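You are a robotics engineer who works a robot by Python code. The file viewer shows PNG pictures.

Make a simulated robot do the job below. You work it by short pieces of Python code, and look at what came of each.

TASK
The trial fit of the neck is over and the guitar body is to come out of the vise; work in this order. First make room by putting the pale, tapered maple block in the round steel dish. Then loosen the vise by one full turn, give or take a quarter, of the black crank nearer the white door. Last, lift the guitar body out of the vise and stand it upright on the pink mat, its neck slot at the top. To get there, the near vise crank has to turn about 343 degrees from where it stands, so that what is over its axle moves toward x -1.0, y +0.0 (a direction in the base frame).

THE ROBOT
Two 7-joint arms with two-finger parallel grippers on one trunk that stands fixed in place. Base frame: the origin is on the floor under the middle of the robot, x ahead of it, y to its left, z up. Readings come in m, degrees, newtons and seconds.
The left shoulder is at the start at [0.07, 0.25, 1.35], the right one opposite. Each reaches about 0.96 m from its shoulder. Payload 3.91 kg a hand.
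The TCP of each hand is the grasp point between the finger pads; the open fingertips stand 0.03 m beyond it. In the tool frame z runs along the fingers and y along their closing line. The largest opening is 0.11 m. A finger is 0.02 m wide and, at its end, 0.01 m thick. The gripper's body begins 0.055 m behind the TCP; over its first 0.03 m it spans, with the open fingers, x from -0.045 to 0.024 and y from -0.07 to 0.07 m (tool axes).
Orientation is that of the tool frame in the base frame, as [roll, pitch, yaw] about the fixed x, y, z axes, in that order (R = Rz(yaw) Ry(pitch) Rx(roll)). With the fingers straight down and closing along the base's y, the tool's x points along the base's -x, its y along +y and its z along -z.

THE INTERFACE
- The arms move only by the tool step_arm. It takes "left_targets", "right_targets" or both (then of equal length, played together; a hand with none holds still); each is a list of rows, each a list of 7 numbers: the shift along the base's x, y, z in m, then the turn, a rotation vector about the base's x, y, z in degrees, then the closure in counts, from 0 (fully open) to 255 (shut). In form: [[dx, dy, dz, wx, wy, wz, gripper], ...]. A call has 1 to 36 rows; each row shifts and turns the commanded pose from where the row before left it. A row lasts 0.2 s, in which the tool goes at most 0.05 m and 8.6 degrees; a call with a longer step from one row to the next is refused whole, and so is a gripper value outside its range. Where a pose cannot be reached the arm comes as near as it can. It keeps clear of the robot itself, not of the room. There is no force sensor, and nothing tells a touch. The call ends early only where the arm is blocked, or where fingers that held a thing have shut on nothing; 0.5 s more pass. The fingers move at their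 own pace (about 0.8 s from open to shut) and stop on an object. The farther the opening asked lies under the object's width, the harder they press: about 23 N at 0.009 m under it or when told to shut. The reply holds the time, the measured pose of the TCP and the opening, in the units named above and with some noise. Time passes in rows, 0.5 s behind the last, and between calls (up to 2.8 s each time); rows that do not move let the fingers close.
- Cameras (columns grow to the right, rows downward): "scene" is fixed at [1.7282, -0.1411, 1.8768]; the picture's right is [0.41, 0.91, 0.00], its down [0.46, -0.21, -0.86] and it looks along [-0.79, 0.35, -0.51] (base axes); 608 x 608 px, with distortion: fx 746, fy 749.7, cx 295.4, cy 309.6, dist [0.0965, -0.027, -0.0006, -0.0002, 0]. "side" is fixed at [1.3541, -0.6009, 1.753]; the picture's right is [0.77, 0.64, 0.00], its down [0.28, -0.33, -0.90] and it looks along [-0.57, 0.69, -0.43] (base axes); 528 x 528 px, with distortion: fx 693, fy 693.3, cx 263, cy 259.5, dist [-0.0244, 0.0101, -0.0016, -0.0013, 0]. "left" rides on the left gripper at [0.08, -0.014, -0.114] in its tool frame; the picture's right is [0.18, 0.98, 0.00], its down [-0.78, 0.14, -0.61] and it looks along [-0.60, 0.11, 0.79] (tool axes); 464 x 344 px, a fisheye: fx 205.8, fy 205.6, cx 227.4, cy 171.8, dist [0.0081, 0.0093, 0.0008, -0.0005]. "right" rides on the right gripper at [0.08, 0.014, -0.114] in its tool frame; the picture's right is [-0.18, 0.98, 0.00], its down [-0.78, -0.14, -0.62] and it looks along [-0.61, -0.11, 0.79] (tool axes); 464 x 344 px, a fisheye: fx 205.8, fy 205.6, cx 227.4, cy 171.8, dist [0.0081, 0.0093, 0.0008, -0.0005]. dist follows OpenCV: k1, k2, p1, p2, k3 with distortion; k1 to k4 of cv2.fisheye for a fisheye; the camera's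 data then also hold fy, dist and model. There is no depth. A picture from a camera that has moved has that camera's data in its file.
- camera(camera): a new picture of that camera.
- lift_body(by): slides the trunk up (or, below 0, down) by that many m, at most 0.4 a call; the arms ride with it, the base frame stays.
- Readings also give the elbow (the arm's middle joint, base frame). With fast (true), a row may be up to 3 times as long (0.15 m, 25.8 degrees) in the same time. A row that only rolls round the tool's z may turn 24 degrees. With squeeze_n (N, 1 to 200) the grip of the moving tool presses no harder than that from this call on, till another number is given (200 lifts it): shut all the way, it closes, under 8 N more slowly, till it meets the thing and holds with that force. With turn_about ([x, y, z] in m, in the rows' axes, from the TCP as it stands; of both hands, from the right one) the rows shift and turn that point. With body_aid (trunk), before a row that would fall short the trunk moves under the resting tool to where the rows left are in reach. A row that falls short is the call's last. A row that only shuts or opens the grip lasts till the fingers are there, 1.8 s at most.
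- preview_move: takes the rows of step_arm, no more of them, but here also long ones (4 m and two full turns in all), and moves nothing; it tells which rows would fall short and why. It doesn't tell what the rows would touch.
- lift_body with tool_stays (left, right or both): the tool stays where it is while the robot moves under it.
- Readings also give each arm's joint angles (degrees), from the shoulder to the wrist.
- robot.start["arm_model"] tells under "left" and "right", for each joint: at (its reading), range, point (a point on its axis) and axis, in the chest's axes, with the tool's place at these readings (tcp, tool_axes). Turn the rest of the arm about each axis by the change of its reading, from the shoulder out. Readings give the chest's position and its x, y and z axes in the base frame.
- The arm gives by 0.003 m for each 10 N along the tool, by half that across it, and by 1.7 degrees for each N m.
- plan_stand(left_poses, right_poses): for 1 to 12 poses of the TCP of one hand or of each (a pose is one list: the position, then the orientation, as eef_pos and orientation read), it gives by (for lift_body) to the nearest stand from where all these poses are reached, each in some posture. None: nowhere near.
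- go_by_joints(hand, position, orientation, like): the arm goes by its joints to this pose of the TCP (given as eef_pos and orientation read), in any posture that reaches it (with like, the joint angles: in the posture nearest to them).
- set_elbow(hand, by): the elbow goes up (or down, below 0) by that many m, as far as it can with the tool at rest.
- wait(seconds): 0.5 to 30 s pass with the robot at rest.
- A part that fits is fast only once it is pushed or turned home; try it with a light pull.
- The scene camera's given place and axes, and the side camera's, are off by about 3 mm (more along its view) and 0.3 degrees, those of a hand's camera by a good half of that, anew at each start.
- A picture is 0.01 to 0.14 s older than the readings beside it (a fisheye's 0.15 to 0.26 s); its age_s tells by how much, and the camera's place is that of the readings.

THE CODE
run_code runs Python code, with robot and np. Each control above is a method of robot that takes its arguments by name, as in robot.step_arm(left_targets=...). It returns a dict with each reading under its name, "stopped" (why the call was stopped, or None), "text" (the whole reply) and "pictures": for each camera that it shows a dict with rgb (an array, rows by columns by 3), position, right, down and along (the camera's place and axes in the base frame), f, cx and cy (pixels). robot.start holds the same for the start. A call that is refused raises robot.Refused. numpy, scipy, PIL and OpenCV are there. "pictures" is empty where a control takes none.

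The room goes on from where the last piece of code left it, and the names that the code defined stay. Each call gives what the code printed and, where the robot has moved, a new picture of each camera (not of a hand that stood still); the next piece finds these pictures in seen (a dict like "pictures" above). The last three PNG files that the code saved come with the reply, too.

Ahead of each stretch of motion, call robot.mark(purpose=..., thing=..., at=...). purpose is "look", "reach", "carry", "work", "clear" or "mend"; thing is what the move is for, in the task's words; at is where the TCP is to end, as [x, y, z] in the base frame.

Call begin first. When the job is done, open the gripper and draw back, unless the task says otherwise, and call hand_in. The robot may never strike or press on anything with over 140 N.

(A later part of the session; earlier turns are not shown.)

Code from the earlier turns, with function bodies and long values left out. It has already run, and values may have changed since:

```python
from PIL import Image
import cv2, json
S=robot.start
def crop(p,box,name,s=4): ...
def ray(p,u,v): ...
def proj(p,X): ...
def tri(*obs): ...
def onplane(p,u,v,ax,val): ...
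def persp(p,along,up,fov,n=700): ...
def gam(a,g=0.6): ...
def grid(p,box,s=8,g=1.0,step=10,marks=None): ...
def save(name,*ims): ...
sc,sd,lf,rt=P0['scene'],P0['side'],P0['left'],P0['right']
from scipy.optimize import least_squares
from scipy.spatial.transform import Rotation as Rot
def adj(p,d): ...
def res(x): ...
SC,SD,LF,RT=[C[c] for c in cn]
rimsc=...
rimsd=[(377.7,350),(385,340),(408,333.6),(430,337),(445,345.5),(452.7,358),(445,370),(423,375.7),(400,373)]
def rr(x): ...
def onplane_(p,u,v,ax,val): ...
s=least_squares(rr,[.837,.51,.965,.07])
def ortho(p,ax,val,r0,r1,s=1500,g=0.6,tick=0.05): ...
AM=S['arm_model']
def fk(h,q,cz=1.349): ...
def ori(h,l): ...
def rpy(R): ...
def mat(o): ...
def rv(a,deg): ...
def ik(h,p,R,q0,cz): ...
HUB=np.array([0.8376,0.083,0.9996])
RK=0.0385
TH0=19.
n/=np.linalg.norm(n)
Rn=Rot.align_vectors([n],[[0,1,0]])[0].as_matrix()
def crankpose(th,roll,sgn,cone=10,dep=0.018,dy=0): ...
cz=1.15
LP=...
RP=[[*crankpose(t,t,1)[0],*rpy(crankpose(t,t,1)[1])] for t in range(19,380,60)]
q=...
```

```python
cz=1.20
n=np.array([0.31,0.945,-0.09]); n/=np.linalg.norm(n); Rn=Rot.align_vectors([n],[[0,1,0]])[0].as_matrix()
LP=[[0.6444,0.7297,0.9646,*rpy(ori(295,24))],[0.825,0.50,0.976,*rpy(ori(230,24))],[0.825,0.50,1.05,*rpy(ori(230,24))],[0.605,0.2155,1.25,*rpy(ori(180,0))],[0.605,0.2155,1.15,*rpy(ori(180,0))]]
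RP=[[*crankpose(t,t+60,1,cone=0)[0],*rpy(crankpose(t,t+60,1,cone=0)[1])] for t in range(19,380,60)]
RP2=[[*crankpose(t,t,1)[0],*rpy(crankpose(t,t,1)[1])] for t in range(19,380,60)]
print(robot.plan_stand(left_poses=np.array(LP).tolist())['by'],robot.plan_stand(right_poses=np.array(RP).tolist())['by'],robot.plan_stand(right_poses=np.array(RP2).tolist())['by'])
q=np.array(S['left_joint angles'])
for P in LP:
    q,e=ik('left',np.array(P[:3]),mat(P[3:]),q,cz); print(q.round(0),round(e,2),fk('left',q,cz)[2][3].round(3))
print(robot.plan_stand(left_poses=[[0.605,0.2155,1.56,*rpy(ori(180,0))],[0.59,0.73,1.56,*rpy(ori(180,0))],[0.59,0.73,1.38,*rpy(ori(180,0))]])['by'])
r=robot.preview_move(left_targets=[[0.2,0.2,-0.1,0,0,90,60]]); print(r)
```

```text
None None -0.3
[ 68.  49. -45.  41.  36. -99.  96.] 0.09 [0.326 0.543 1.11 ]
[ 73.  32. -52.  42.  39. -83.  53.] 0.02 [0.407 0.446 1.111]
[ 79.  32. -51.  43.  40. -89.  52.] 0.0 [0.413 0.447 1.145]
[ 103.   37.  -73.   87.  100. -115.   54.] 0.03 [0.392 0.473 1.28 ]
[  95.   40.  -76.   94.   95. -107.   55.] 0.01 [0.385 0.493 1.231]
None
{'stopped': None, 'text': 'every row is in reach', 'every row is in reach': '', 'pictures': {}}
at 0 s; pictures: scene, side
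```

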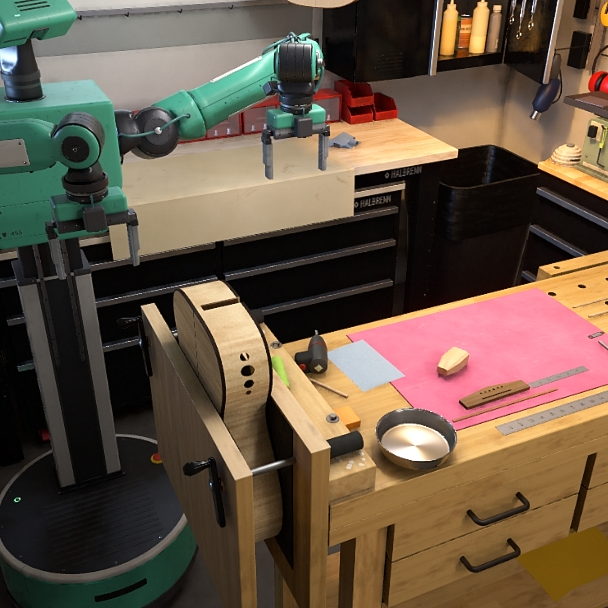

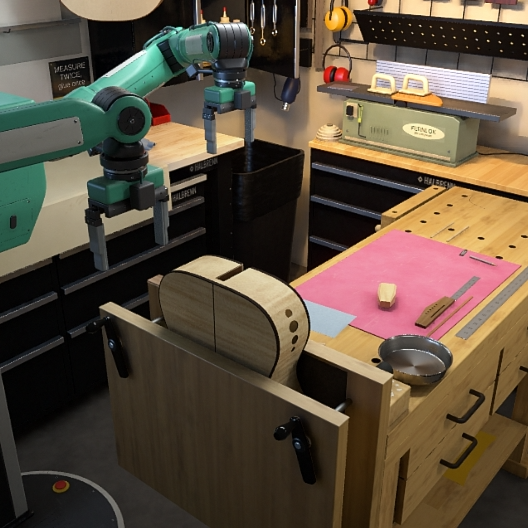

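```python
for P in LP+[[0.605,0.2155,1.56,*rpy(ori(180,0))],[0.59,0.73,1.56,*rpy(ori(180,0))],[0.59,0.73,1.38,*rpy(ori(180,0))]]:
    print(np.round(P,3),robot.plan_stand(left_poses=[list(map(float,P))])['by'])
def longrows(p0,R0,poses,g=0):
    rows=[]
    for p,R in poses:
        rows.append([*(np.array(p)-p0),*np.degrees(Rot.from_matrix(R@R0.T).as_rotvec()),g]); p0=np.array(p);R0=R
    return np.array(rows).tolist()
pL=np.array(S['left_eef_pos']);RL=mat(S['left_orientation']);pR=np.array(S['right_eef_pos']);RR_=mat(S['right_orientation'])
up=np.array([0,0,0.15])
print(robot.preview_move(left_targets=longrows(pL,RL,[(np.array(P[:3])+up,mat(P[3:])) for P in LP]))['text'])
up=np.array([0,0,-0.155])
print(robot.preview_move(left_targets=longrows(pL,RL,[(np.array(p)+up,ori(180,0)) for p in ([0.605,0.2155,1.45],[0.605,0.2155,1.56],[0.59,0.5,1.56],[0.59,0.73,1.45],[0.59,0.73,1.38])]))['text'])
```

```text
[  0.644   0.73    0.965 180.     24.    -65.   ] -0.2
[   0.825    0.5      0.976 -180.      24.    -130.   ] -0.2
[   0.825    0.5      1.05  -180.      24.    -130.   ] -0.1
[  0.605   0.216   1.25  180.      0.    180.   ] 0.0
[  0.605   0.216   1.15  180.      0.    180.   ] 0.0
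[  0.605   0.216   1.56  180.      0.    180.   ] 0.1
[  0.59   0.73   1.56 180.     0.   180.  ] None
[  0.59   0.73   1.38 180.     0.   180.  ] 0.1
left hand would fall short: row 1, 2, 3 (row 1: joint 1 at its end (1 is at the shoulder); short by 0.016 m and 4.0 degrees; another posture of the arm reaches the last pose; with body_aid the robot looks for a place from which the rows are in reach)
every row is in reach
at 0 s; pictures: scene, side
```

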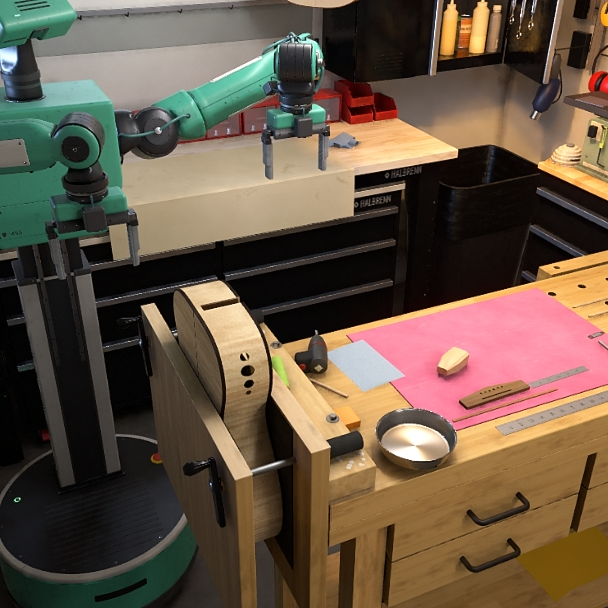

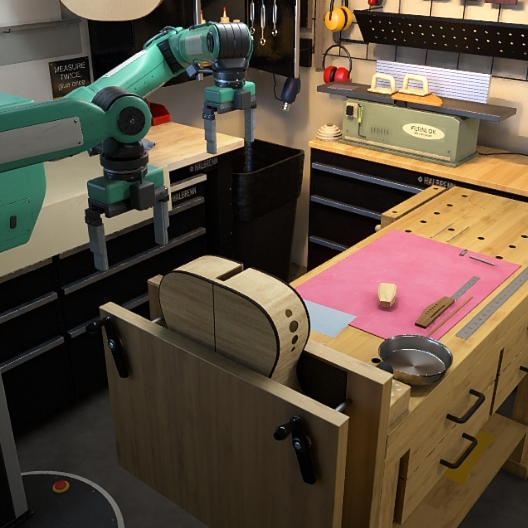

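```python
def ike(h,p,R,q0,cz,ez):
    lim=np.array(AM[h]['range']); q0=np.array(q0,float)
    def e(q):
        P,RR,J=fk(h,q,cz); return np.r_[(P-p)*1000,np.degrees(Rot.from_matrix(RR@R.T).as_rotvec())*3,(J[3][2]-ez)*100]
    s=least_squares(e,np.clip(q0,lim[:,0]+.01,lim[:,1]-.01),bounds=(lim[:,0],lim[:,1])); return s.x,np.linalg.norm(s.fun[:6])
Rb=ori(295,25); cb=np.array([0.642,0.735,0.944]); Gb=cb-0.0225*Rb[:,2]; print(Gb)
DROP=0.18
pre=Gb-0.05*Rb[:,2]+[0,0,0.02+DROP]; print(pre)
for ez in (1.34,1.38,1.42):
    q,e=ike('left',pre,Rb,[85,50,-70,40,60,-100,90],1.349,ez); print(ez,q.round(0),e)
    q0=np.array(S['left_joint angles'])
    for t in np.linspace(0,1,7):
        P,R,J=fk('left',q0+(q-q0)*t); print('   ',P.round(3),R[:,2].round(2),J[3].round(3))
```

```text
[0.64601864 0.726382   0.96439193]
[0.65494895 0.70723089 1.20970731]
1.34 [  87.   52.  -75.   43.   55. -103.  101.] 2.491075725462524e-13
    [0.37  0.473 1.356] [ 0.  0. -1.] [0.043 0.63  1.471]
    [0.419 0.557 1.331] [ 0.1  -0.07 -0.99] [0.056 0.646 1.407]
    [0.465 0.623 1.281] [ 0.12 -0.09 -0.99] [0.091 0.649 1.352]
    [0.515 0.664 1.224] [ 0.08 -0.06 -0.99] [0.144 0.641 1.315]
    [0.566 0.684 1.182] [-0.    0.02 -1.  ] [0.207 0.622 1.299]
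    [0.614 0.696 1.172] [-0.09  0.17 -0.98] [0.272 0.593 1.308]
    [0.655 0.707 1.21 ] [-0.18  0.38 -0.91] [0.33  0.554 1.34 ]
1.38 [  98.   52. -101.   43.   73.  -96.  104.] 2.626257839478666e-13
    [0.37  0.473 1.356] [ 0.  0. -1.] [0.043 0.63  1.471]
    [0.415 0.55  1.315] [ 0.06 -0.13 -0.99] [0.055 0.646 1.405]
    [0.463 0.604 1.25 ] [ 0.06 -0.19 -0.98] [0.092 0.649 1.351]
    [0.514 0.632 1.184] [ 0.   -0.18 -0.98] [0.148 0.641 1.318]
    [0.567 0.648 1.141] [-0.07 -0.08 -0.99] [0.213 0.622 1.311]
    [0.616 0.67  1.144] [-0.14  0.11 -0.98] [0.276 0.592 1.333]
    [0.655 0.707 1.21 ] [-0.18  0.38 -0.91] [0.327 0.555 1.38 ]
1.42 [ 108.   50. -127.   43.   91.  -89.  105.] 3.867238509896824e-13
    [0.37  0.473 1.356] [ 0.  0. -1.] [0.043 0.63  1.471]
    [0.413 0.54  1.297] [ 0.02 -0.19 -0.98] [0.055 0.647 1.401]
    [0.462 0.577 1.216] [-0.01 -0.3  -0.95] [0.097 0.649 1.345]
    [0.515 0.589 1.14 ] [-0.08 -0.31 -0.95] [0.159 0.638 1.316]
    [0.567 0.601 1.096] [-0.15 -0.19 -0.97] [0.228 0.616 1.32 ]
    [0.616 0.64  1.11 ] [-0.19  0.05 -0.98] [0.29  0.584 1.356]
    [0.655 0.707 1.21 ] [-0.18  0.38 -0.91] [0.332 0.544 1.42 ]
at 0 s; pictures: none, as the robot has not moved
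```

```python
ST=dict(S)
def show(r):
    global ST
    ST.update({k:v for k,v in r.items() if k!='pictures'}); print(r['text']); 
    if r['stopped']: print('STOPPED',r['stopped'])
    return r
q,e=ike('left',pre,Rb,[85,50,-70,40,60,-100,90],1.349,1.345)
robot.mark(purpose='reach',thing='pale, tapered maple block',at=Gb.round(4).tolist())
r=show(robot.go_by_joints(hand='left',position=pre.tolist(),orientation=rpy(Rb).tolist(),like=q.tolist()))
if not r['stopped'] and np.linalg.norm(np.array(r['left_eef_pos'])-pre)<0.01 and r['left_elbow'][2]>1.28:
    r=show(robot.lift_body(by=-DROP))
```

```text
t: 3.8
left_eef_pos: [0.6558, 0.7068, 1.2101]
left_orientation: [179.9, 24.8, -65.1]
left_grip_width: 0.11
left_joint angles: [86.5, 53.6, -74.5, 46.4, 55.1, -103.9, 102.1]
left_elbow: [0.3225, 0.5617, 1.3375]
right_eef_pos: [0.577, 0.0222, 1.3223]
right_orientation: [-180.0, -0.1, -179.9]
right_grip_width: 0.1099
right_joint angles: [109.6, 13.8, -91.8, 85.6, -71.3, 94.3, -107.8]
right_elbow: [0.4395, -0.3249, 1.4835]
trunk travel left (down, up): [-0.785, 0.155]
chest position: [0.0059, 0.0026, 1.35]
chest axes: [[1.0, -0.0001, -0.0044], [0.0001, 1.0, -0.0019], [0.0044, 0.0019, 1.0]]
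t: 6.6
left_eef_pos: [0.6535, 0.7069, 1.0305]
left_orientation: [179.9, 24.8, -65.1]
left_grip_width: 0.11
left_joint angles: [87.0, 53.8, -75.3, 46.6, 55.6, -103.9, 102.3]
left_elbow: [0.3211, 0.5585, 1.1591]
right_eef_pos: [0.5772, 0.021, 1.1437]
right_orientation: [-180.0, -0.1, -179.9]
right_grip_width: 0.1099
right_joint angles: [110.0, 13.6, -92.1, 85.3, -71.0, 94.1, -108.0]
right_elbow: [0.4397, -0.3243, 1.302]
trunk travel left (down, up): [-0.605, 0.335]
chest position: [0.0045, 0.0029, 1.1699]
chest axes: [[1.0, 0.0, -0.0042], [0.0, 1.0, -0.0018], [0.0042, 0.0018, 1.0]]
at 7 s; pictures: scene, right, left, side
```

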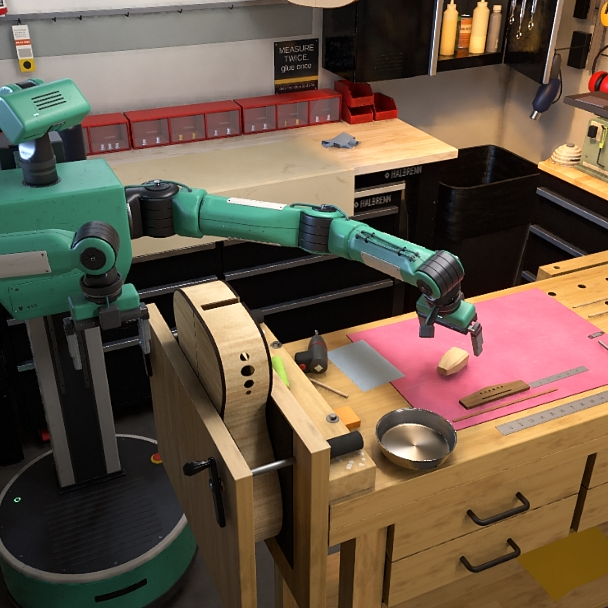

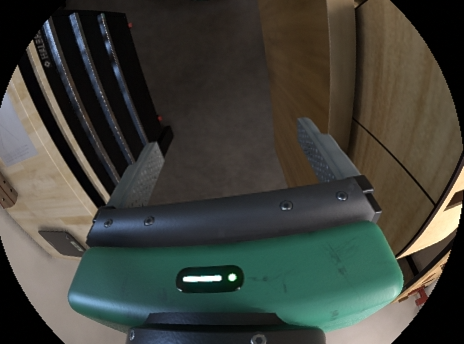

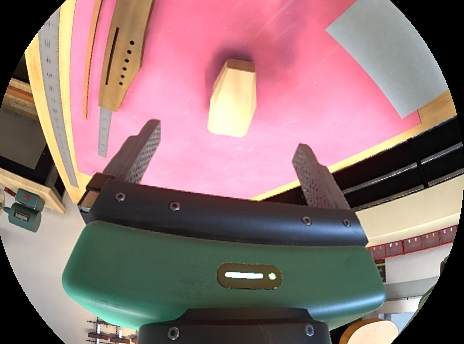

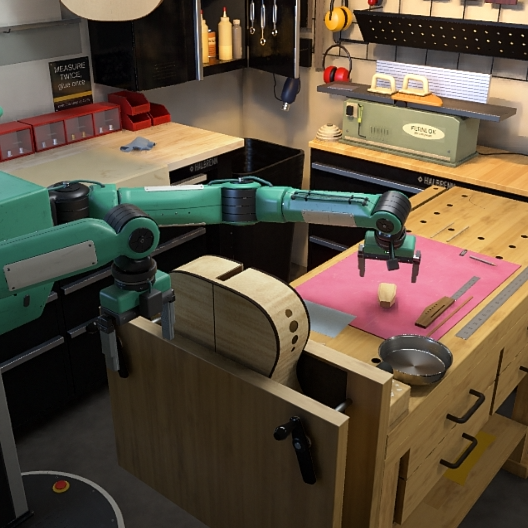

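```python
L1=seen['left']
save('a.png',ortho(L1,2,0.956,(0.57,0.72),(0.65,0.8),4000,1.3,0.02),grid(L1,(190,40,280,150),6,1.3,marks=[[0.642,0.735,0.958]]))
def cur(h): return np.array(ST[h+'_eef_pos']),mat(ST[h+'_orientation'])
Rd=ori(225,25); cd=np.array([0.837,0.5114,0.944+0.0115])+0.004*np.array([np.cos(np.radians(45)),np.sin(np.radians(45)),0]); Gd=cd-0.0225*Rd[:,2]; print(Gd)
print(robot.preview_move(left_targets=longrows(*cur('left'),[(Gb,Rb),(Gb+[0.02,-0.03,0.075],ori(285,25)),(Gd+[0,0,0.06],Rd),(Gd,Rd),(Gd+[-0.03,-0.01,0.1],Rd),([0.68,0.40,1.24],ori(195,8)),([0.605,0.2155,1.25],ori(180,0)),([0.605,0.2155,1.15],ori(180,0))]))['text'])
```

```text
[0.83310461 0.50750461 0.97589193]
every row is in reach
at 7 s; pictures: scene, side, a.png
```

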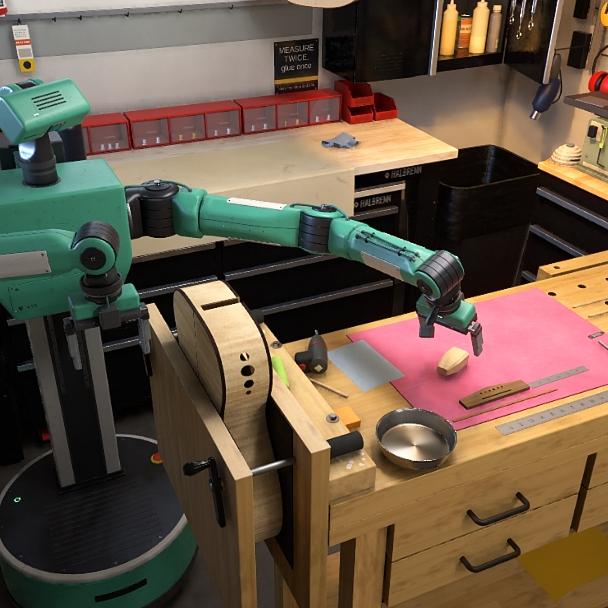

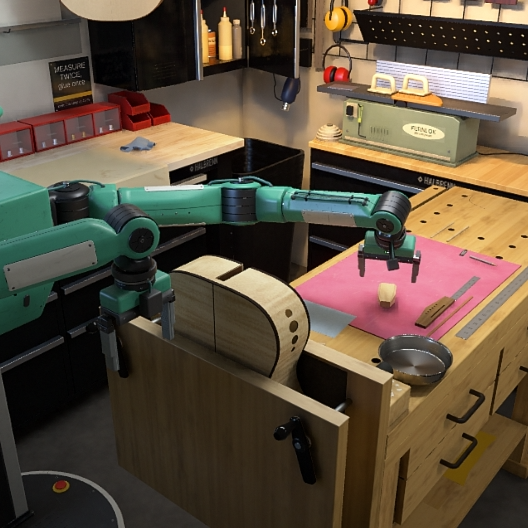

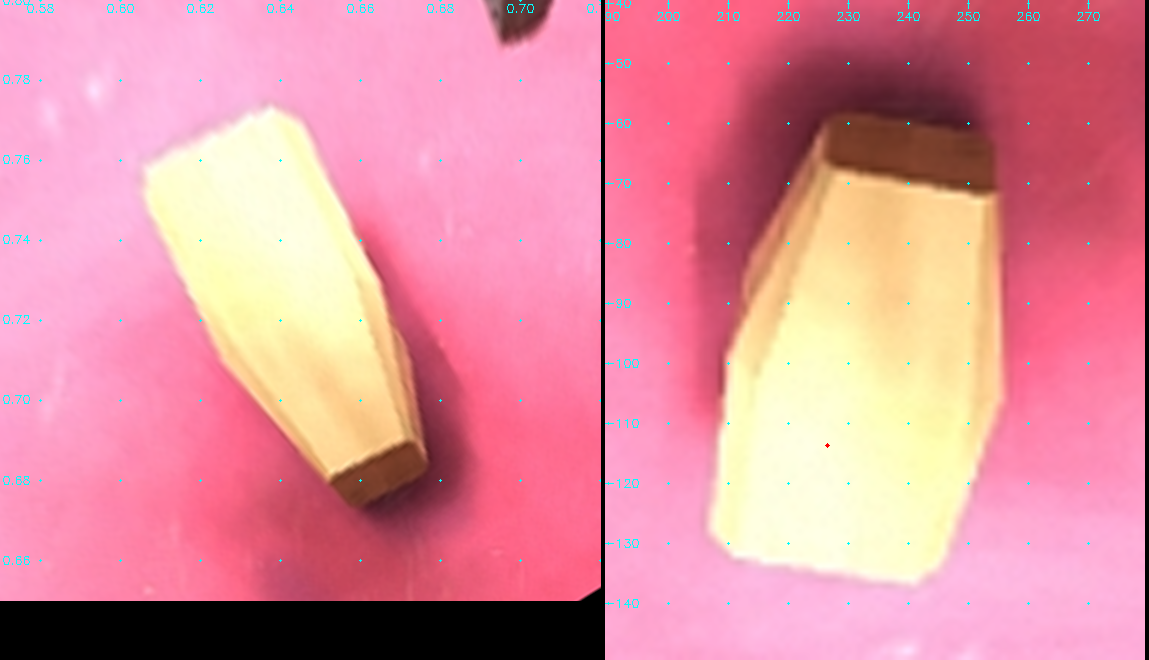

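```python
from scipy.interpolate import PchipInterpolator
from scipy.spatial.transform import Slerp
def cnt(w): return float(np.clip(255*(1-w/0.11),0,255))
def path(p0,R0,g0,wps,v=0.04,w=7.5,nmin=3,ramp=0.3):
    P=np.array([p0]+[np.array(a[0],float) for a in wps]); Rs=Rot.from_matrix([R0]+[a[1] for a in wps]); G=np.array([g0]+[a[2] for a in wps],float)
    d=np.maximum(np.linalg.norm(np.diff(P,axis=0),axis=1)/v,np.degrees((Rs[1:]*Rs[:-1].inv()).magnitude())/w)+1e-6
    s=np.r_[0,np.cumsum(d)]; f=PchipInterpolator(s,P); sl=Slerp(s,Rs)
    for N in range(max(nmin,int(s[-1])),200):
        t=(np.arange(N)+.5)/N; vel=np.minimum(1,np.minimum(t,1-t)/ramp+0.1); u=np.clip(np.r_[0,np.cumsum(vel)]/vel.sum()*s[-1],0,s[-1])
        pp=f(u); rr=sl(u); dp=np.diff(pp,axis=0); dr=np.degrees((rr[1:]*rr[:-1].inv()).as_rotvec())
        if np.linalg.norm(dp,axis=1).max()<=min(v*1.15,0.049) and np.linalg.norm(dr,axis=1).max()<=min(w*1.12,8.5): break
    return np.c_[dp,dr,np.interp(u[1:],s,G).round()].tolist()
cb=np.array([0.6403,0.735,0.944]); Gb=cb-0.0225*Rb[:,2]
robot.mark(purpose='reach',thing='pale, tapered maple block',at=Gb.round(4).tolist())
rows=path(*cur('left'),0,[(Gb,Rb,cnt(0.07))],v=0.02)+[[0,0,0,0,0,0,255]]
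print(len(rows))
r=show(robot.step_arm(left_targets=rows))
```

```text
5
t: 8.9
left_eef_pos: [0.6453, 0.7274, 0.9651]
left_orientation: [180.0, 25.0, -65.1]
left_grip_width: 0.0416
left_joint angles: [80.3, 54.6, -73.9, 44.9, 55.8, -97.3, 102.4]
left_elbow: [0.3143, 0.5646, 1.1337]
right_eef_pos: [0.5769, 0.0218, 1.1425]
right_orientation: [-180.0, -0.1, -179.9]
right_grip_width: 0.1099
right_joint angles: [109.9, 13.6, -92.2, 85.2, -71.1, 94.1, -108.0]
right_elbow: [0.439, -0.3225, 1.305]
left joints allow a turn about the tool's z of: [270.0, -70.0]
trunk travel left (down, up): [-0.605, 0.335]
chest position: [0.0044, 0.0026, 1.1699]
chest axes: [[1.0, 0.0, -0.004], [0.0, 1.0, -0.0016], [0.004, 0.0016, 1.0]]
at 9 s; pictures: scene, left, side
```

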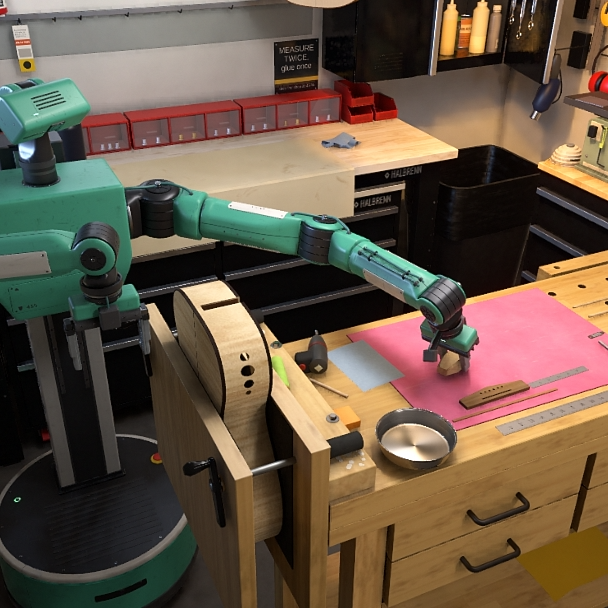

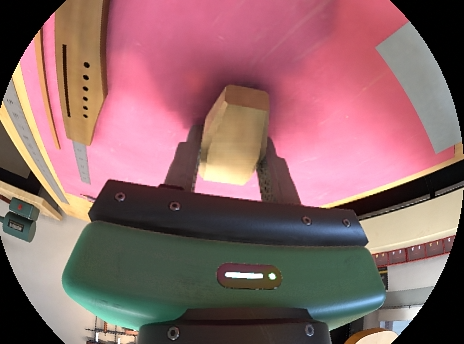

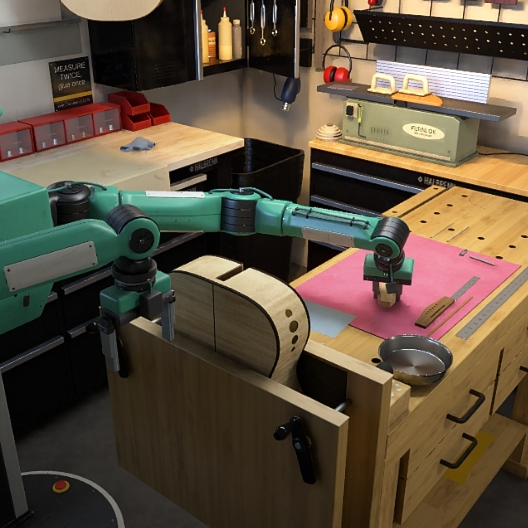

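```python
Gd=np.array([0.8335,0.5078,0.9762])
robot.mark(purpose='carry',thing='pale, tapered maple block to the round steel dish',at=Gd.tolist())
p,R=cur('left')
rows=path(p,R,255,[(p+[0.003,-0.004,0.04],Rb,255),(p+[0.07,-0.09,0.075],ori(268,25),255),(Gd+[-0.004,0.004,0.048],Rd,255),(Gd,Rd,255)],v=0.035)
print(len(rows),robot.preview_move(left_targets=rows)['text'])
r=show(robot.step_arm(left_targets=rows))
```

```text
15 every row is in reach
t: 12.3
left_eef_pos: [0.8352, 0.5075, 0.9749]
left_orientation: [-179.8, 25.1, -134.8]
left_grip_width: 0.0416
left_joint angles: [82.7, 36.3, -74.3, 43.9, 57.9, -77.5, 53.1]
left_elbow: [0.3991, 0.4716, 1.1339]
right_eef_pos: [0.5767, 0.0218, 1.1427]
right_orientation: [-180.0, -0.1, -179.9]
right_grip_width: 0.1099
right_joint angles: [109.9, 13.6, -92.2, 85.4, -71.1, 94.0, -107.9]
right_elbow: [0.4375, -0.3251, 1.3033]
left joints allow a turn about the tool's z of: [220.0, -120.0]
trunk travel left (down, up): [-0.605, 0.335]
chest position: [0.0047, 0.0021, 1.1695]
chest axes: [[1.0, 0.0, -0.0045], [0.0, 1.0, -0.0012], [0.0045, 0.0011, 1.0]]
at 12 s; pictures: scene, left, side
```

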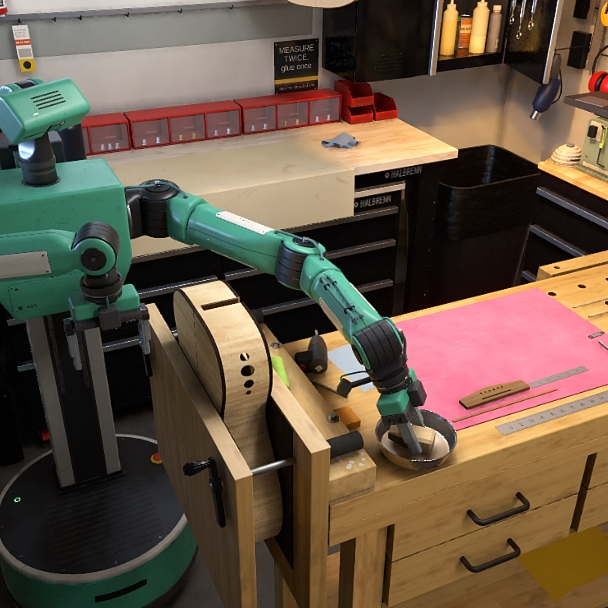

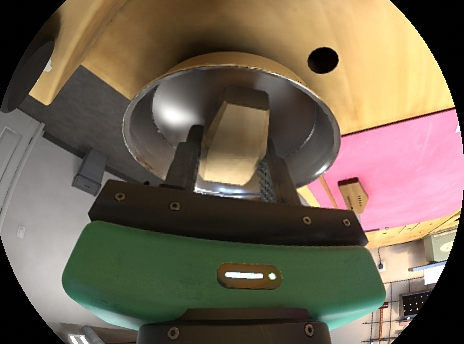

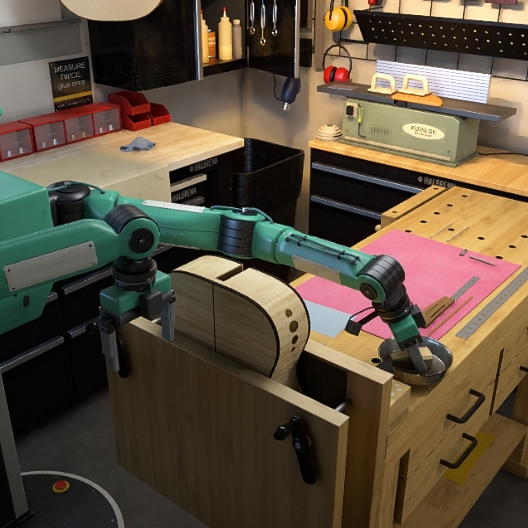

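```python
L2=seen['left']
o,d=ray(L2,12,140); print('door dir',d); Image.fromarray(persp(L2,[1,-0.3,-0.1],[0,0,1],70,500)).save('door.png')
p,R=cur('left')
robot.mark(purpose='clear',thing='pale, tapered maple block',at=(p+[-0.012,-0.012,0.06]).round(4).tolist())
r=robot.step_arm(left_targets=[[0,0,0,0,0,0,cnt(0.066)]]); ST.update(r); print(r['left_grip_width'],r['left_eef_pos'])
p,R=cur('left'); Rg=ori(180,0); preG=np.array([0.605,0.2157,1.243])
robot.mark(purpose='reach',thing='guitar body',at=[0.605,0.2157,1.15])
rows=path(p,R,cnt(0.066),[(p+[-0.015,-0.012,0.06],R,cnt(0.066)),([0.72,0.42,1.20],ori(203,13),0),([0.65,0.32,1.252],ori(188,4),0),(preG,Rg,0)],v=0.04)
t=robot.preview_move(left_targets=rows)['text']; print(len(rows),t)
if t.startswith('every'): r=show(robot.step_arm(left_targets=rows))
```

```text
door dir [ 0.94243546 -0.18853612 -0.2761694 ]
0.0662 [0.8345, 0.5077, 0.9755]
16 every row is in reach
t: 17.4
left_eef_pos: [0.6026, 0.2132, 1.2444]
left_orientation: [-180.0, 0.1, -179.7]
left_grip_width: 0.1102
left_joint angles: [118.7, 37.2, -92.7, 85.9, 111.9, -105.8, 51.4]
left_elbow: [0.3599, 0.4763, 1.3279]
right_eef_pos: [0.5771, 0.0217, 1.1425]
right_orientation: [-180.0, -0.1, -179.9]
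right_grip_width: 0.1099
right_joint angles: [109.8, 13.5, -92.2, 85.3, -71.1, 94.0, -107.9]
right_elbow: [0.4399, -0.3236, 1.3008]
left joints allow a turn about the tool's z of: [220.0, -140.0]
trunk travel left (down, up): [-0.605, 0.335]
chest position: [0.0045, 0.0013, 1.1706]
chest axes: [[1.0, 0.0, -0.0044], [0.0, 1.0, -0.0009], [0.0044, 0.0009, 1.0]]
at 17 s; pictures: scene, left, side, door.png
```

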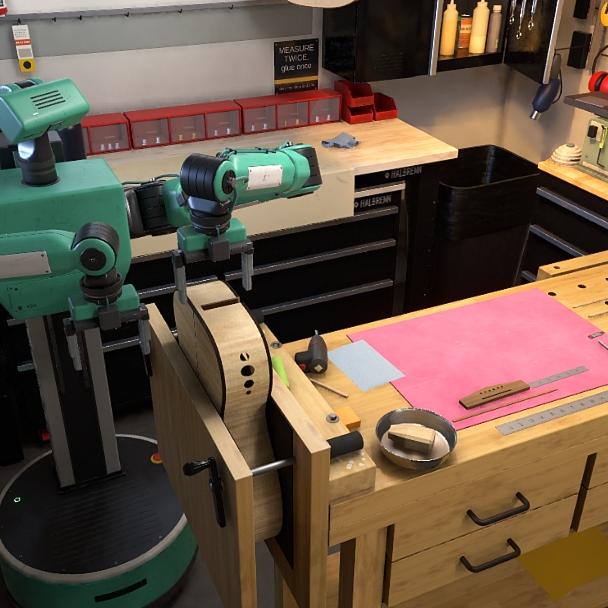

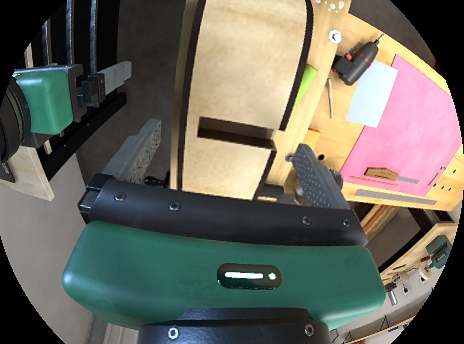

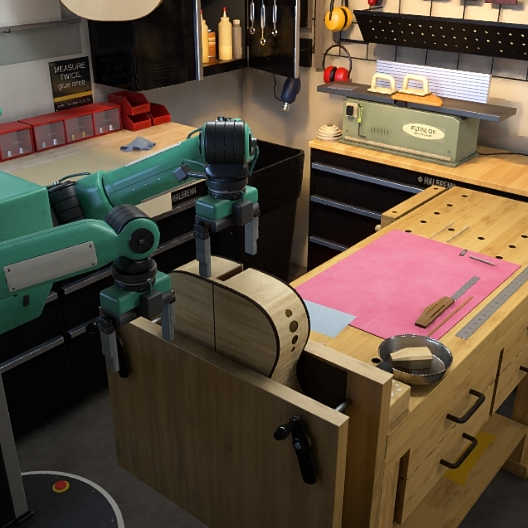

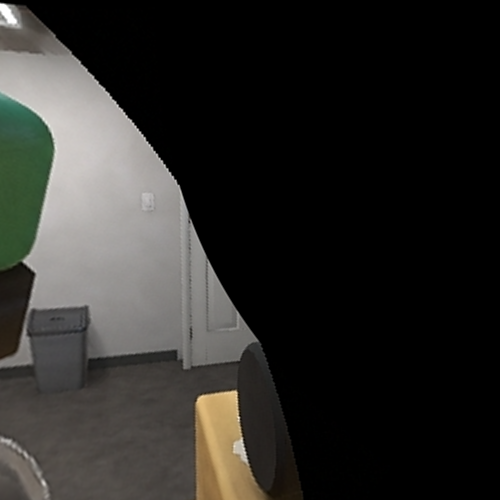

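```python
rr_=robot.camera(camera='left'); L3=rr_['pictures']['left']; print(rr_['text'])
print(tri((L3,199.5,116.5),(SC,200.3,305.3),(SD,215.6,277.4)))
p,R=cur('left')
tips=[p+R@np.array([a,b,0.03]) for a in(-.01,.01) for b in(-.055,.055)]
save('a.png',ortho(L3,2,1.1935,(0.5,0.72),(0.13,0.3),3500,1.0,0.02),grid(L3,(130,70,340,210),4,0.8,marks=tips))
```

```text
taken
(array([0.5946, 0.1876, 1.1924]), [0.0004, 0.0009, 0.0007])
at 17 s; pictures: a.png
```

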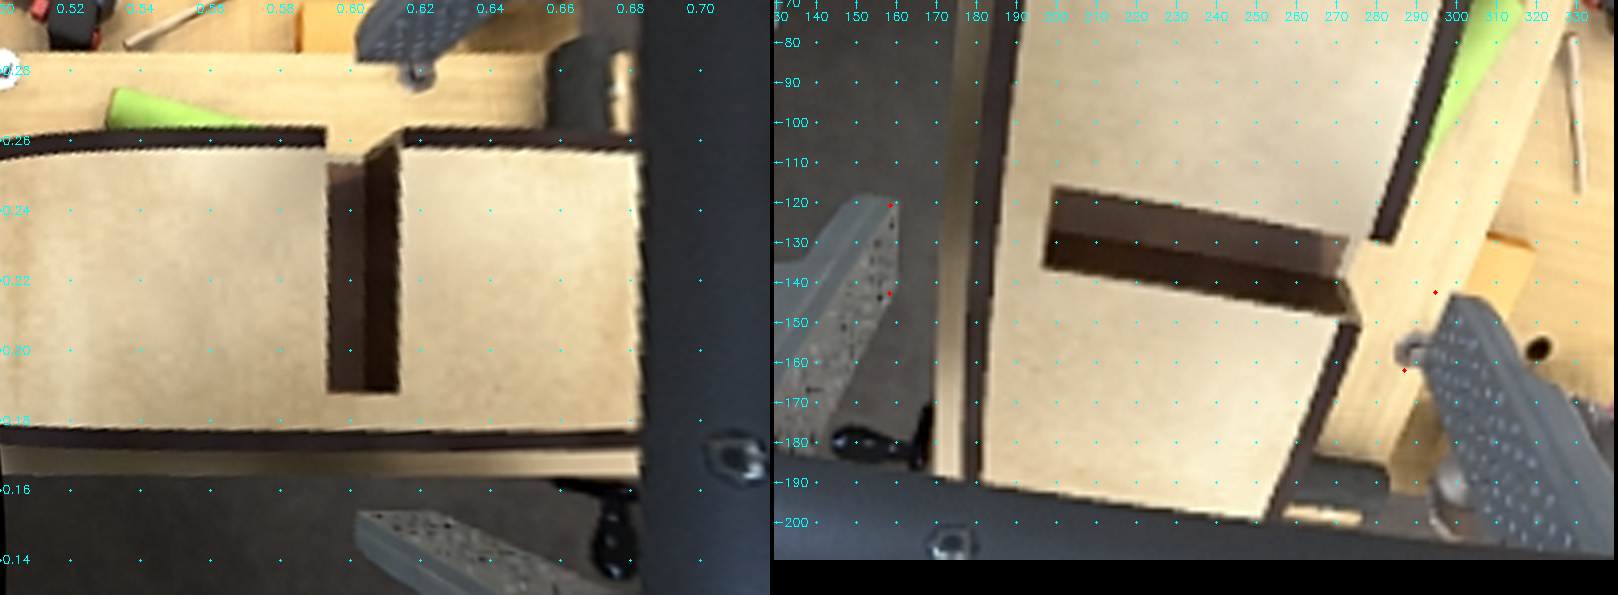

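```python
Gg=np.array([0.6045,0.215,1.148])
robot.mark(purpose='reach',thing='guitar body',at=Gg.tolist())
rows=path(*cur('left'),0,[([0.6045,0.215,1.222],Rg,0),(Gg,Rg,0)],v=0.022)
r=robot.step_arm(left_targets=rows); ST.update(r); print(r['left_eef_pos'],r['stopped'])
if not r['stopped'] and np.linalg.norm(np.array(r['left_eef_pos'])-Gg)<0.003:
    r=show(robot.step_arm(left_targets=[[0,0,0,0,0,0,255]]))
```

```text
[0.6054, 0.2181, 1.1466] None
at 19 s; pictures: scene, left, side
```

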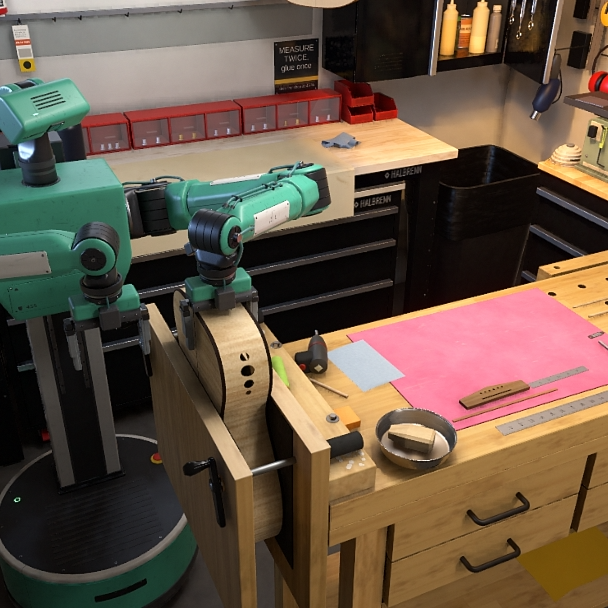

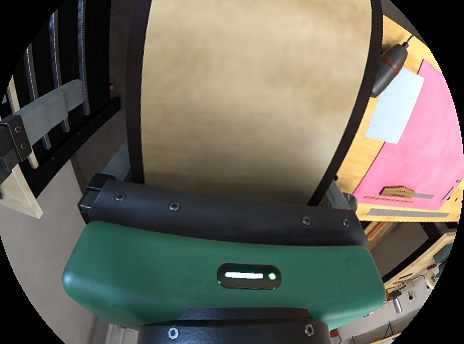

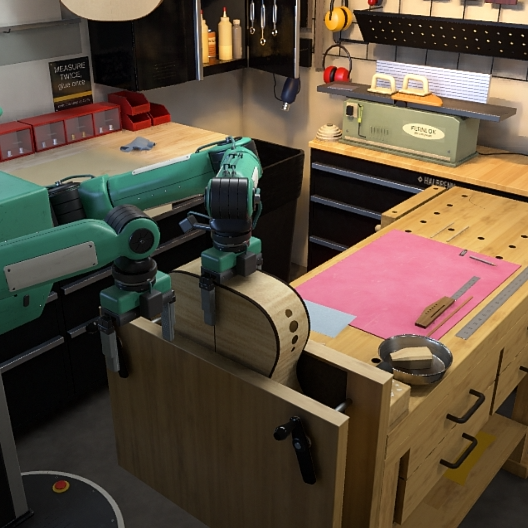

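```python
r=show(robot.step_arm(left_targets=[[-0.0012,-0.0028,0.0005,0,0,0,12],[0,0,0,0,0,0,255]]))
```

```text
t: 19.8
left_eef_pos: [0.6041, 0.2146, 1.1464]
left_orientation: [179.9, -0.1, 179.9]
left_grip_width: 0.0922
left_joint angles: [111.6, 40.7, -95.4, 93.8, 106.7, -97.7, 53.3]
left_elbow: [0.3657, 0.4962, 1.2858]
right_eef_pos: [0.5772, 0.022, 1.1423]
right_orientation: [-180.0, -0.1, -179.9]
right_grip_width: 0.1099
right_joint angles: [109.9, 13.5, -92.2, 85.3, -71.1, 94.1, -107.9]
right_elbow: [0.4418, -0.3249, 1.3042]
left joints allow a turn about the tool's z of: [220.0, -120.0]
trunk travel left (down, up): [-0.605, 0.335]
chest position: [0.005, 0.0016, 1.1694]
chest axes: [[1.0, 0.0, -0.0048], [0.0, 1.0, -0.0011], [0.0048, 0.0011, 1.0]]
at 20 s; pictures: scene, left, side
```

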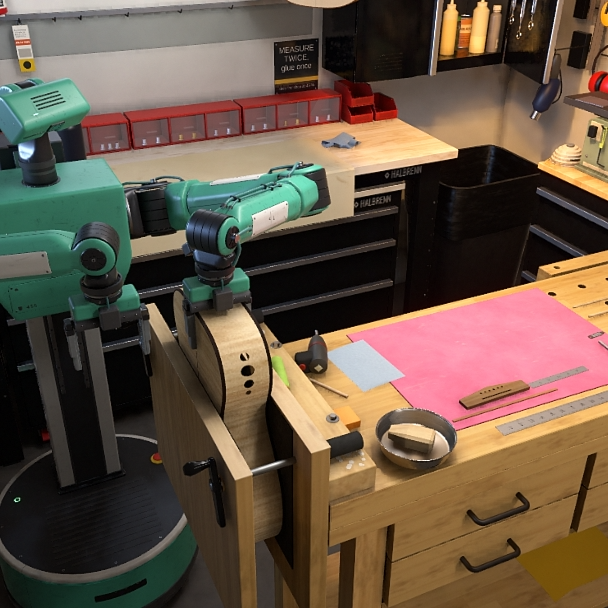

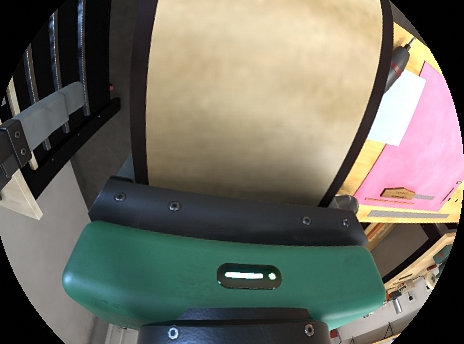

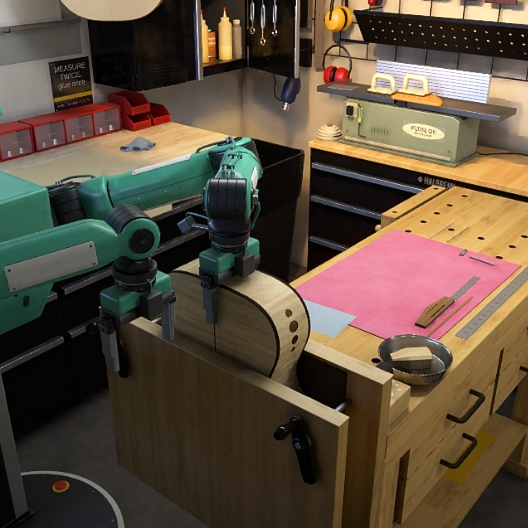

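```python
cz=1.17
print('knob',tri((SC,189.5,468.3),(SD,280,432.3),(RT,269,171.7),(L3,149-2.5,180)))
def setn(v):
    global n,Rn
    n=np.array(v,float); n/=np.linalg.norm(n); Rn=Rot.align_vectors([n],[[0,1,0]])[0].as_matrix()
for v in ([0.31,0.945,-0.06],[0.33,0.94,0.0],[0.27,0.96,-0.05]):
  setn(v)
  for ez in (1.12,1.16,1.2):
    p,R=crankpose(TH0,TH0+75,1,cone=0)
    q,e=ike('right',p,R,[85,5,-100,45,20,50,150],cz,ez); print(v,ez,q.round(0),round(e,2),'offset at j7=166:',round(75-(166-q[6])))
save('a.png',ortho(SC,1,0.083,(0.77,0.91),(0.9,1.08),3000,0.6,0.02),ortho(SD,1,0.083,(0.77,0.91),(0.9,1.08),3000,0.6,0.02),ortho(SD,1,0.112,(0.77,0.91),(0.9,1.08),3000,0.6,0.02))
print('screw',tri((SC,293.5,459),(SD,350,401)))
```

```text
knob (array([0.8244, 0.0814, 1.0359]), [0.0015, 0.0014, 0.0007, 0.0035])
[0.31, 0.945, -0.06] 1.12 [ 83.  13. -97.  50.  11.  35. 161.] 0.0 offset at j7=166: 70
[0.31, 0.945, -0.06] 1.16 [  90.   11. -114.   50.   35.   38.  149.] 0.0 offset at j7=166: 58
[0.31, 0.945, -0.06] 1.2 [  96.    7. -132.   50.   58.   44.  141.] 0.0 offset at j7=166: 50
[0.33, 0.94, 0.0] 1.12 [  83.   13. -100.   51.   22.   35.  152.] 0.0 offset at j7=166: 61
[0.33, 0.94, 0.0] 1.16 [  90.   11. -117.   51.   45.   39.  142.] 0.0 offset at j7=166: 51
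[0.33, 0.94, 0.0] 1.2 [  96.    6. -135.   51.   68.   46.  135.] 0.0 offset at j7=166: 44
[0.27, 0.96, -0.05] 1.12 [ 83.  12. -98.  47.  11.  39. 161.] 0.0 offset at j7=166: 70
[0.27, 0.96, -0.05] 1.16 [  90.   10. -116.   47.   36.   42.  150.] 0.0 offset at j7=166: 59
[0.27, 0.96, -0.05] 1.2 [  96.    5. -137.   47.   61.   49.  142.] 0.0 offset at j7=166: 51
screw (array([0.8418, 0.2601, 1.0015]), [0.0007, 0.0007])
at 20 s; pictures: a.png
```

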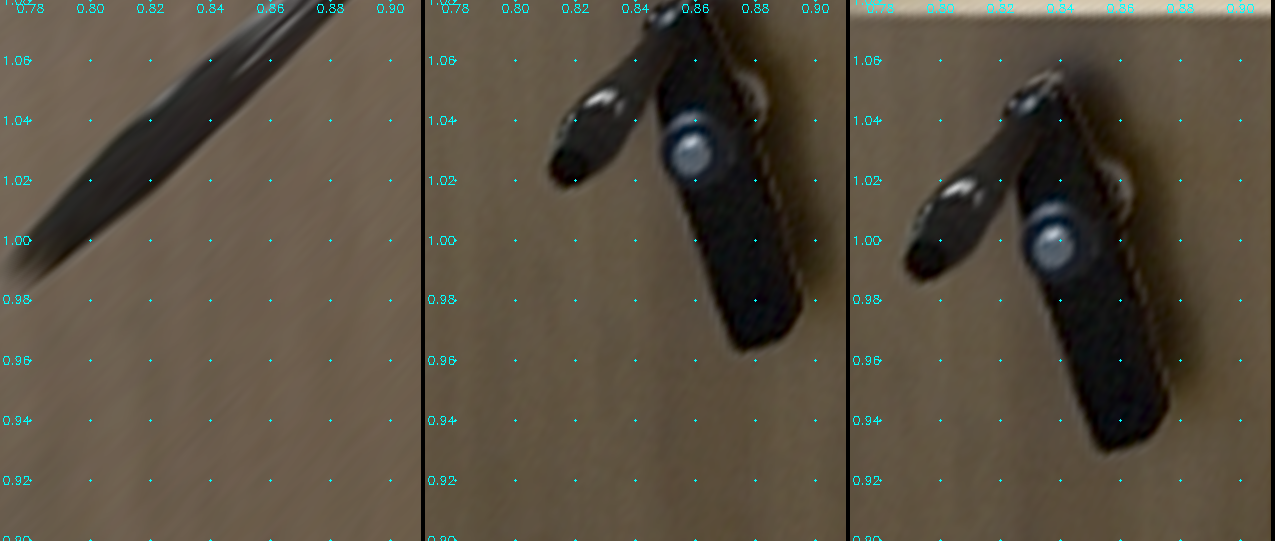

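```python
HUB=np.array([0.8376,0.082,0.9996])
def crankpose(th,off,cone=9,dep=0.019,dy=0):
    rad=rv([0,-1,0],th)@np.array([0,0,1.])
    z=np.array([0,1.,0]); x=np.array([0,0,1.]); R0=np.stack([x,np.cross(z,x),z],1)
    R=Rn@rv([0,-1,0],th)@rv([1,0,0],cone)@rv([0,-1,0],off)@R0
    return HUB+np.array([0,dy,0])+RK*rad-dep*R[:,2],R
setn([0.28,0.96,-0.01])
q=np.array([96,6,-130,50,60,45,160.])
for t in np.linspace(0,1,9):
    p,R=crankpose(TH0+350*t,42-20*t)
    q,e=(ike('right',p,R,q,cz,1.165)); print(round(350*t),p.round(3),q.round(0),round(e,2))
p,R=crankpose(TH0,42); preK=p-0.06*R[:,2]; RK0=R
qk,e=ike('right',preK,R,[96,6,-130,50,60,45,160.],cz,1.165); print(qk.round(0),e)
q0=np.array(ST['right_joint angles'])
body=np.array([[a,b,0.03] for a in(-.01,.01) for b in(-.066,.066)]+[[a,b,-0.055] for a in(-.045,.024) for b in(-.075,.075)]+[[0.11,0.014,-0.114]])
for t in np.linspace(0,1,11):
    P,R,J=fk('right',q0+(qk-q0)*t,cz); B=P+body@R.T; print('   ',P.round(3),R[:,2].round(2),B[B[:,1].argmax()].round(3),J[3].round(3))
```

```text
0 [0.821 0.064 1.033] [  91.    2. -139.   39.   70.   60.  171.] 0.0
44 [0.801 0.063 1.016] [  91.    4. -137.   42.   61.   61.  133.] 0.0
88 [0.798 0.063 0.99 ] [  91.    3. -139.   41.   56.   59.   95.] 0.0
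131 [0.815 0.064 0.969] [  92.    1. -145.   39.   59.   55.   55.] 0.0
175 [0.841 0.064 0.965] [  91.   -1. -147.   35.   64.   50.   14.] 0.16
219 [0.862 0.065 0.981] [  90.   -3. -147.   33.   71.   47.  -30.] 0.31
262 [0.867 0.065 1.007] [  90.   -3. -147.   33.   79.   50.  -76.] 0.26
306 [0.853 0.064 1.029] [  91.   -2. -147.   35.   83.   56. -119.] 0.03
350 [0.827 0.064 1.035] [  91.    2. -140.   39.   73.   60. -160.] 0.0
[  91.   12. -131.   48.   61.   59.  169.] 4.271846494604514e-13
    [0.571 0.02  1.146] [ 0. -0. -1.] [0.547 0.095 1.201] [ 0.44  -0.324  1.304]
    [0.56  0.03  1.118] [-0.23  0.1  -0.97] [0.593 0.1   1.174] [ 0.444 -0.323  1.29 ]
    [0.554 0.042 1.099] [-0.42  0.23 -0.88] [0.578 0.117 1.237] [ 0.449 -0.323  1.277]
    [0.556 0.054 1.088] [-0.55  0.38 -0.74] [0.66  0.112 1.193] [ 0.452 -0.322  1.263]
    [0.568 0.066 1.082] [-0.61  0.53 -0.58] [0.533 0.121 1.116] [ 0.456 -0.321  1.249]
    [0.591 0.075 1.078] [-0.6   0.68 -0.42] [0.598 0.142 1.106] [ 0.458 -0.32   1.235]
    [0.624 0.078 1.073] [-0.52  0.82 -0.26] [0.654 0.141 1.095] [ 0.46  -0.32   1.221]
    [0.665 0.074 1.066] [-0.38  0.92 -0.11] [0.715 0.126 1.056] [ 0.462 -0.319  1.207]
    [0.711 0.061 1.056] [-0.19  0.98  0.  ] [0.755 0.1   1.013] [ 0.463 -0.319  1.193]
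    [0.76  0.038 1.042] [0.01 1.   0.08] [0.758 0.074 0.978] [ 0.464 -0.319  1.179]
    [0.807 0.006 1.025] [0.23 0.96 0.14] [0.776 0.051 0.977] [ 0.464 -0.318  1.165]
at 20 s; pictures: none, as the robot has not moved
```

```python
setn([0.30,0.954,-0.02])
def approach(off,back=0.06,N=12):
    p0,R0=cur('right'); p,R=crankpose(TH0,off); pe=p-back*R[:,2]
    sw=Rot.align_vectors([R[:,2]],[R0[:,2]])[0]; Rr=(sw.as_matrix()@R0).T@R; psi=np.degrees(np.arctan2(Rr[1,0],Rr[0,0]))%360
    if psi<120: psi+=360
    c=np.array([0.76,-0.06,1.05]); out=[]
    for t in np.linspace(0,1,N+1)[1:]:
        out.append(((1-t)**2*p0+2*t*(1-t)*c+t*t*pe,Rot.from_rotvec(sw.as_rotvec()*t).as_matrix()@R0@rv([0,0,1],psi*t)))
    return out,psi
A,psi=approach(52); print(psi)
q=np.array(ST['right_joint angles'])
for p,R in A:
    q,e=ik('right',p,R,q,cz); print(p.round(3),q.round(0),round(e,1),fk('right',q,cz)[2][3].round(3))
for off,dec in((45,20),(52,20),(58,22),(65,25)):
    A,psi=approach(off)
    W=A+[crankpose(TH0+350*t,off-dec*t) for t in np.linspace(0,1,21)]
    try: print(off,robot.preview_move(right_targets=longrows(*cur('right'),W))['text'])
    except robot.Refused as ex: print(off,'refused',ex)
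```

```text
393.13947730358615
[0.607 0.009 1.127] [108.  17. -94.  84. -72.  85. -80.] 0.0 [ 0.439 -0.349  1.29 ]
[ 6.340e-01 -1.000e-03  1.113e+00] [107.  21. -96.  84. -71.  76. -52.] 0.0 [ 0.435 -0.373  1.278]
[ 0.66 -0.01  1.1 ] [105.  23. -97.  83. -69.  67. -25.] 0.0 [ 0.432 -0.392  1.264]
[ 0.684 -0.016  1.088] [103.  26. -99.  82. -65.  59.   2.] 0.0 [ 0.429 -0.406  1.251]
[ 0.706 -0.021  1.077] [ 101.   27. -100.   80.  -59.   51.   27.] 0.0 [ 0.428 -0.416  1.237]
[ 0.726 -0.023  1.067] [  99.   28. -101.   77.  -50.   44.   50.] 0.0 [ 0.428 -0.421  1.223]
[ 0.744 -0.023  1.058] [  96.   28. -102.   74.  -39.   39.   71.] 0.0 [ 0.429 -0.422  1.204]
[ 0.76  -0.021  1.05 ] [  92.   28. -101.   71.  -26.   36.   89.] 0.0 [ 0.432 -0.419  1.182]
[ 0.774 -0.018  1.042] [ 89.  27. -99.  67. -13.  36. 108.] 0.0 [ 0.436 -0.412  1.158]
[ 0.786 -0.012  1.036] [ 85.  25. -98.  62.   0.  37. 127.] 0.0 [ 0.439 -0.399  1.135]
[ 0.797 -0.004  1.03 ] [ 82.  22. -97.  57.  12.  41. 148.] 0.0 [ 0.444 -0.381  1.113]
[0.805 0.006 1.026] [ 79.  18. -97.  51.  23.  47. 171.] 0.0 [ 0.448 -0.356  1.094]
45 every row is in reach
52 every row is in reach
58 every row is in reach
65 every row is in reach
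at 20 s; pictures: scene, side
```

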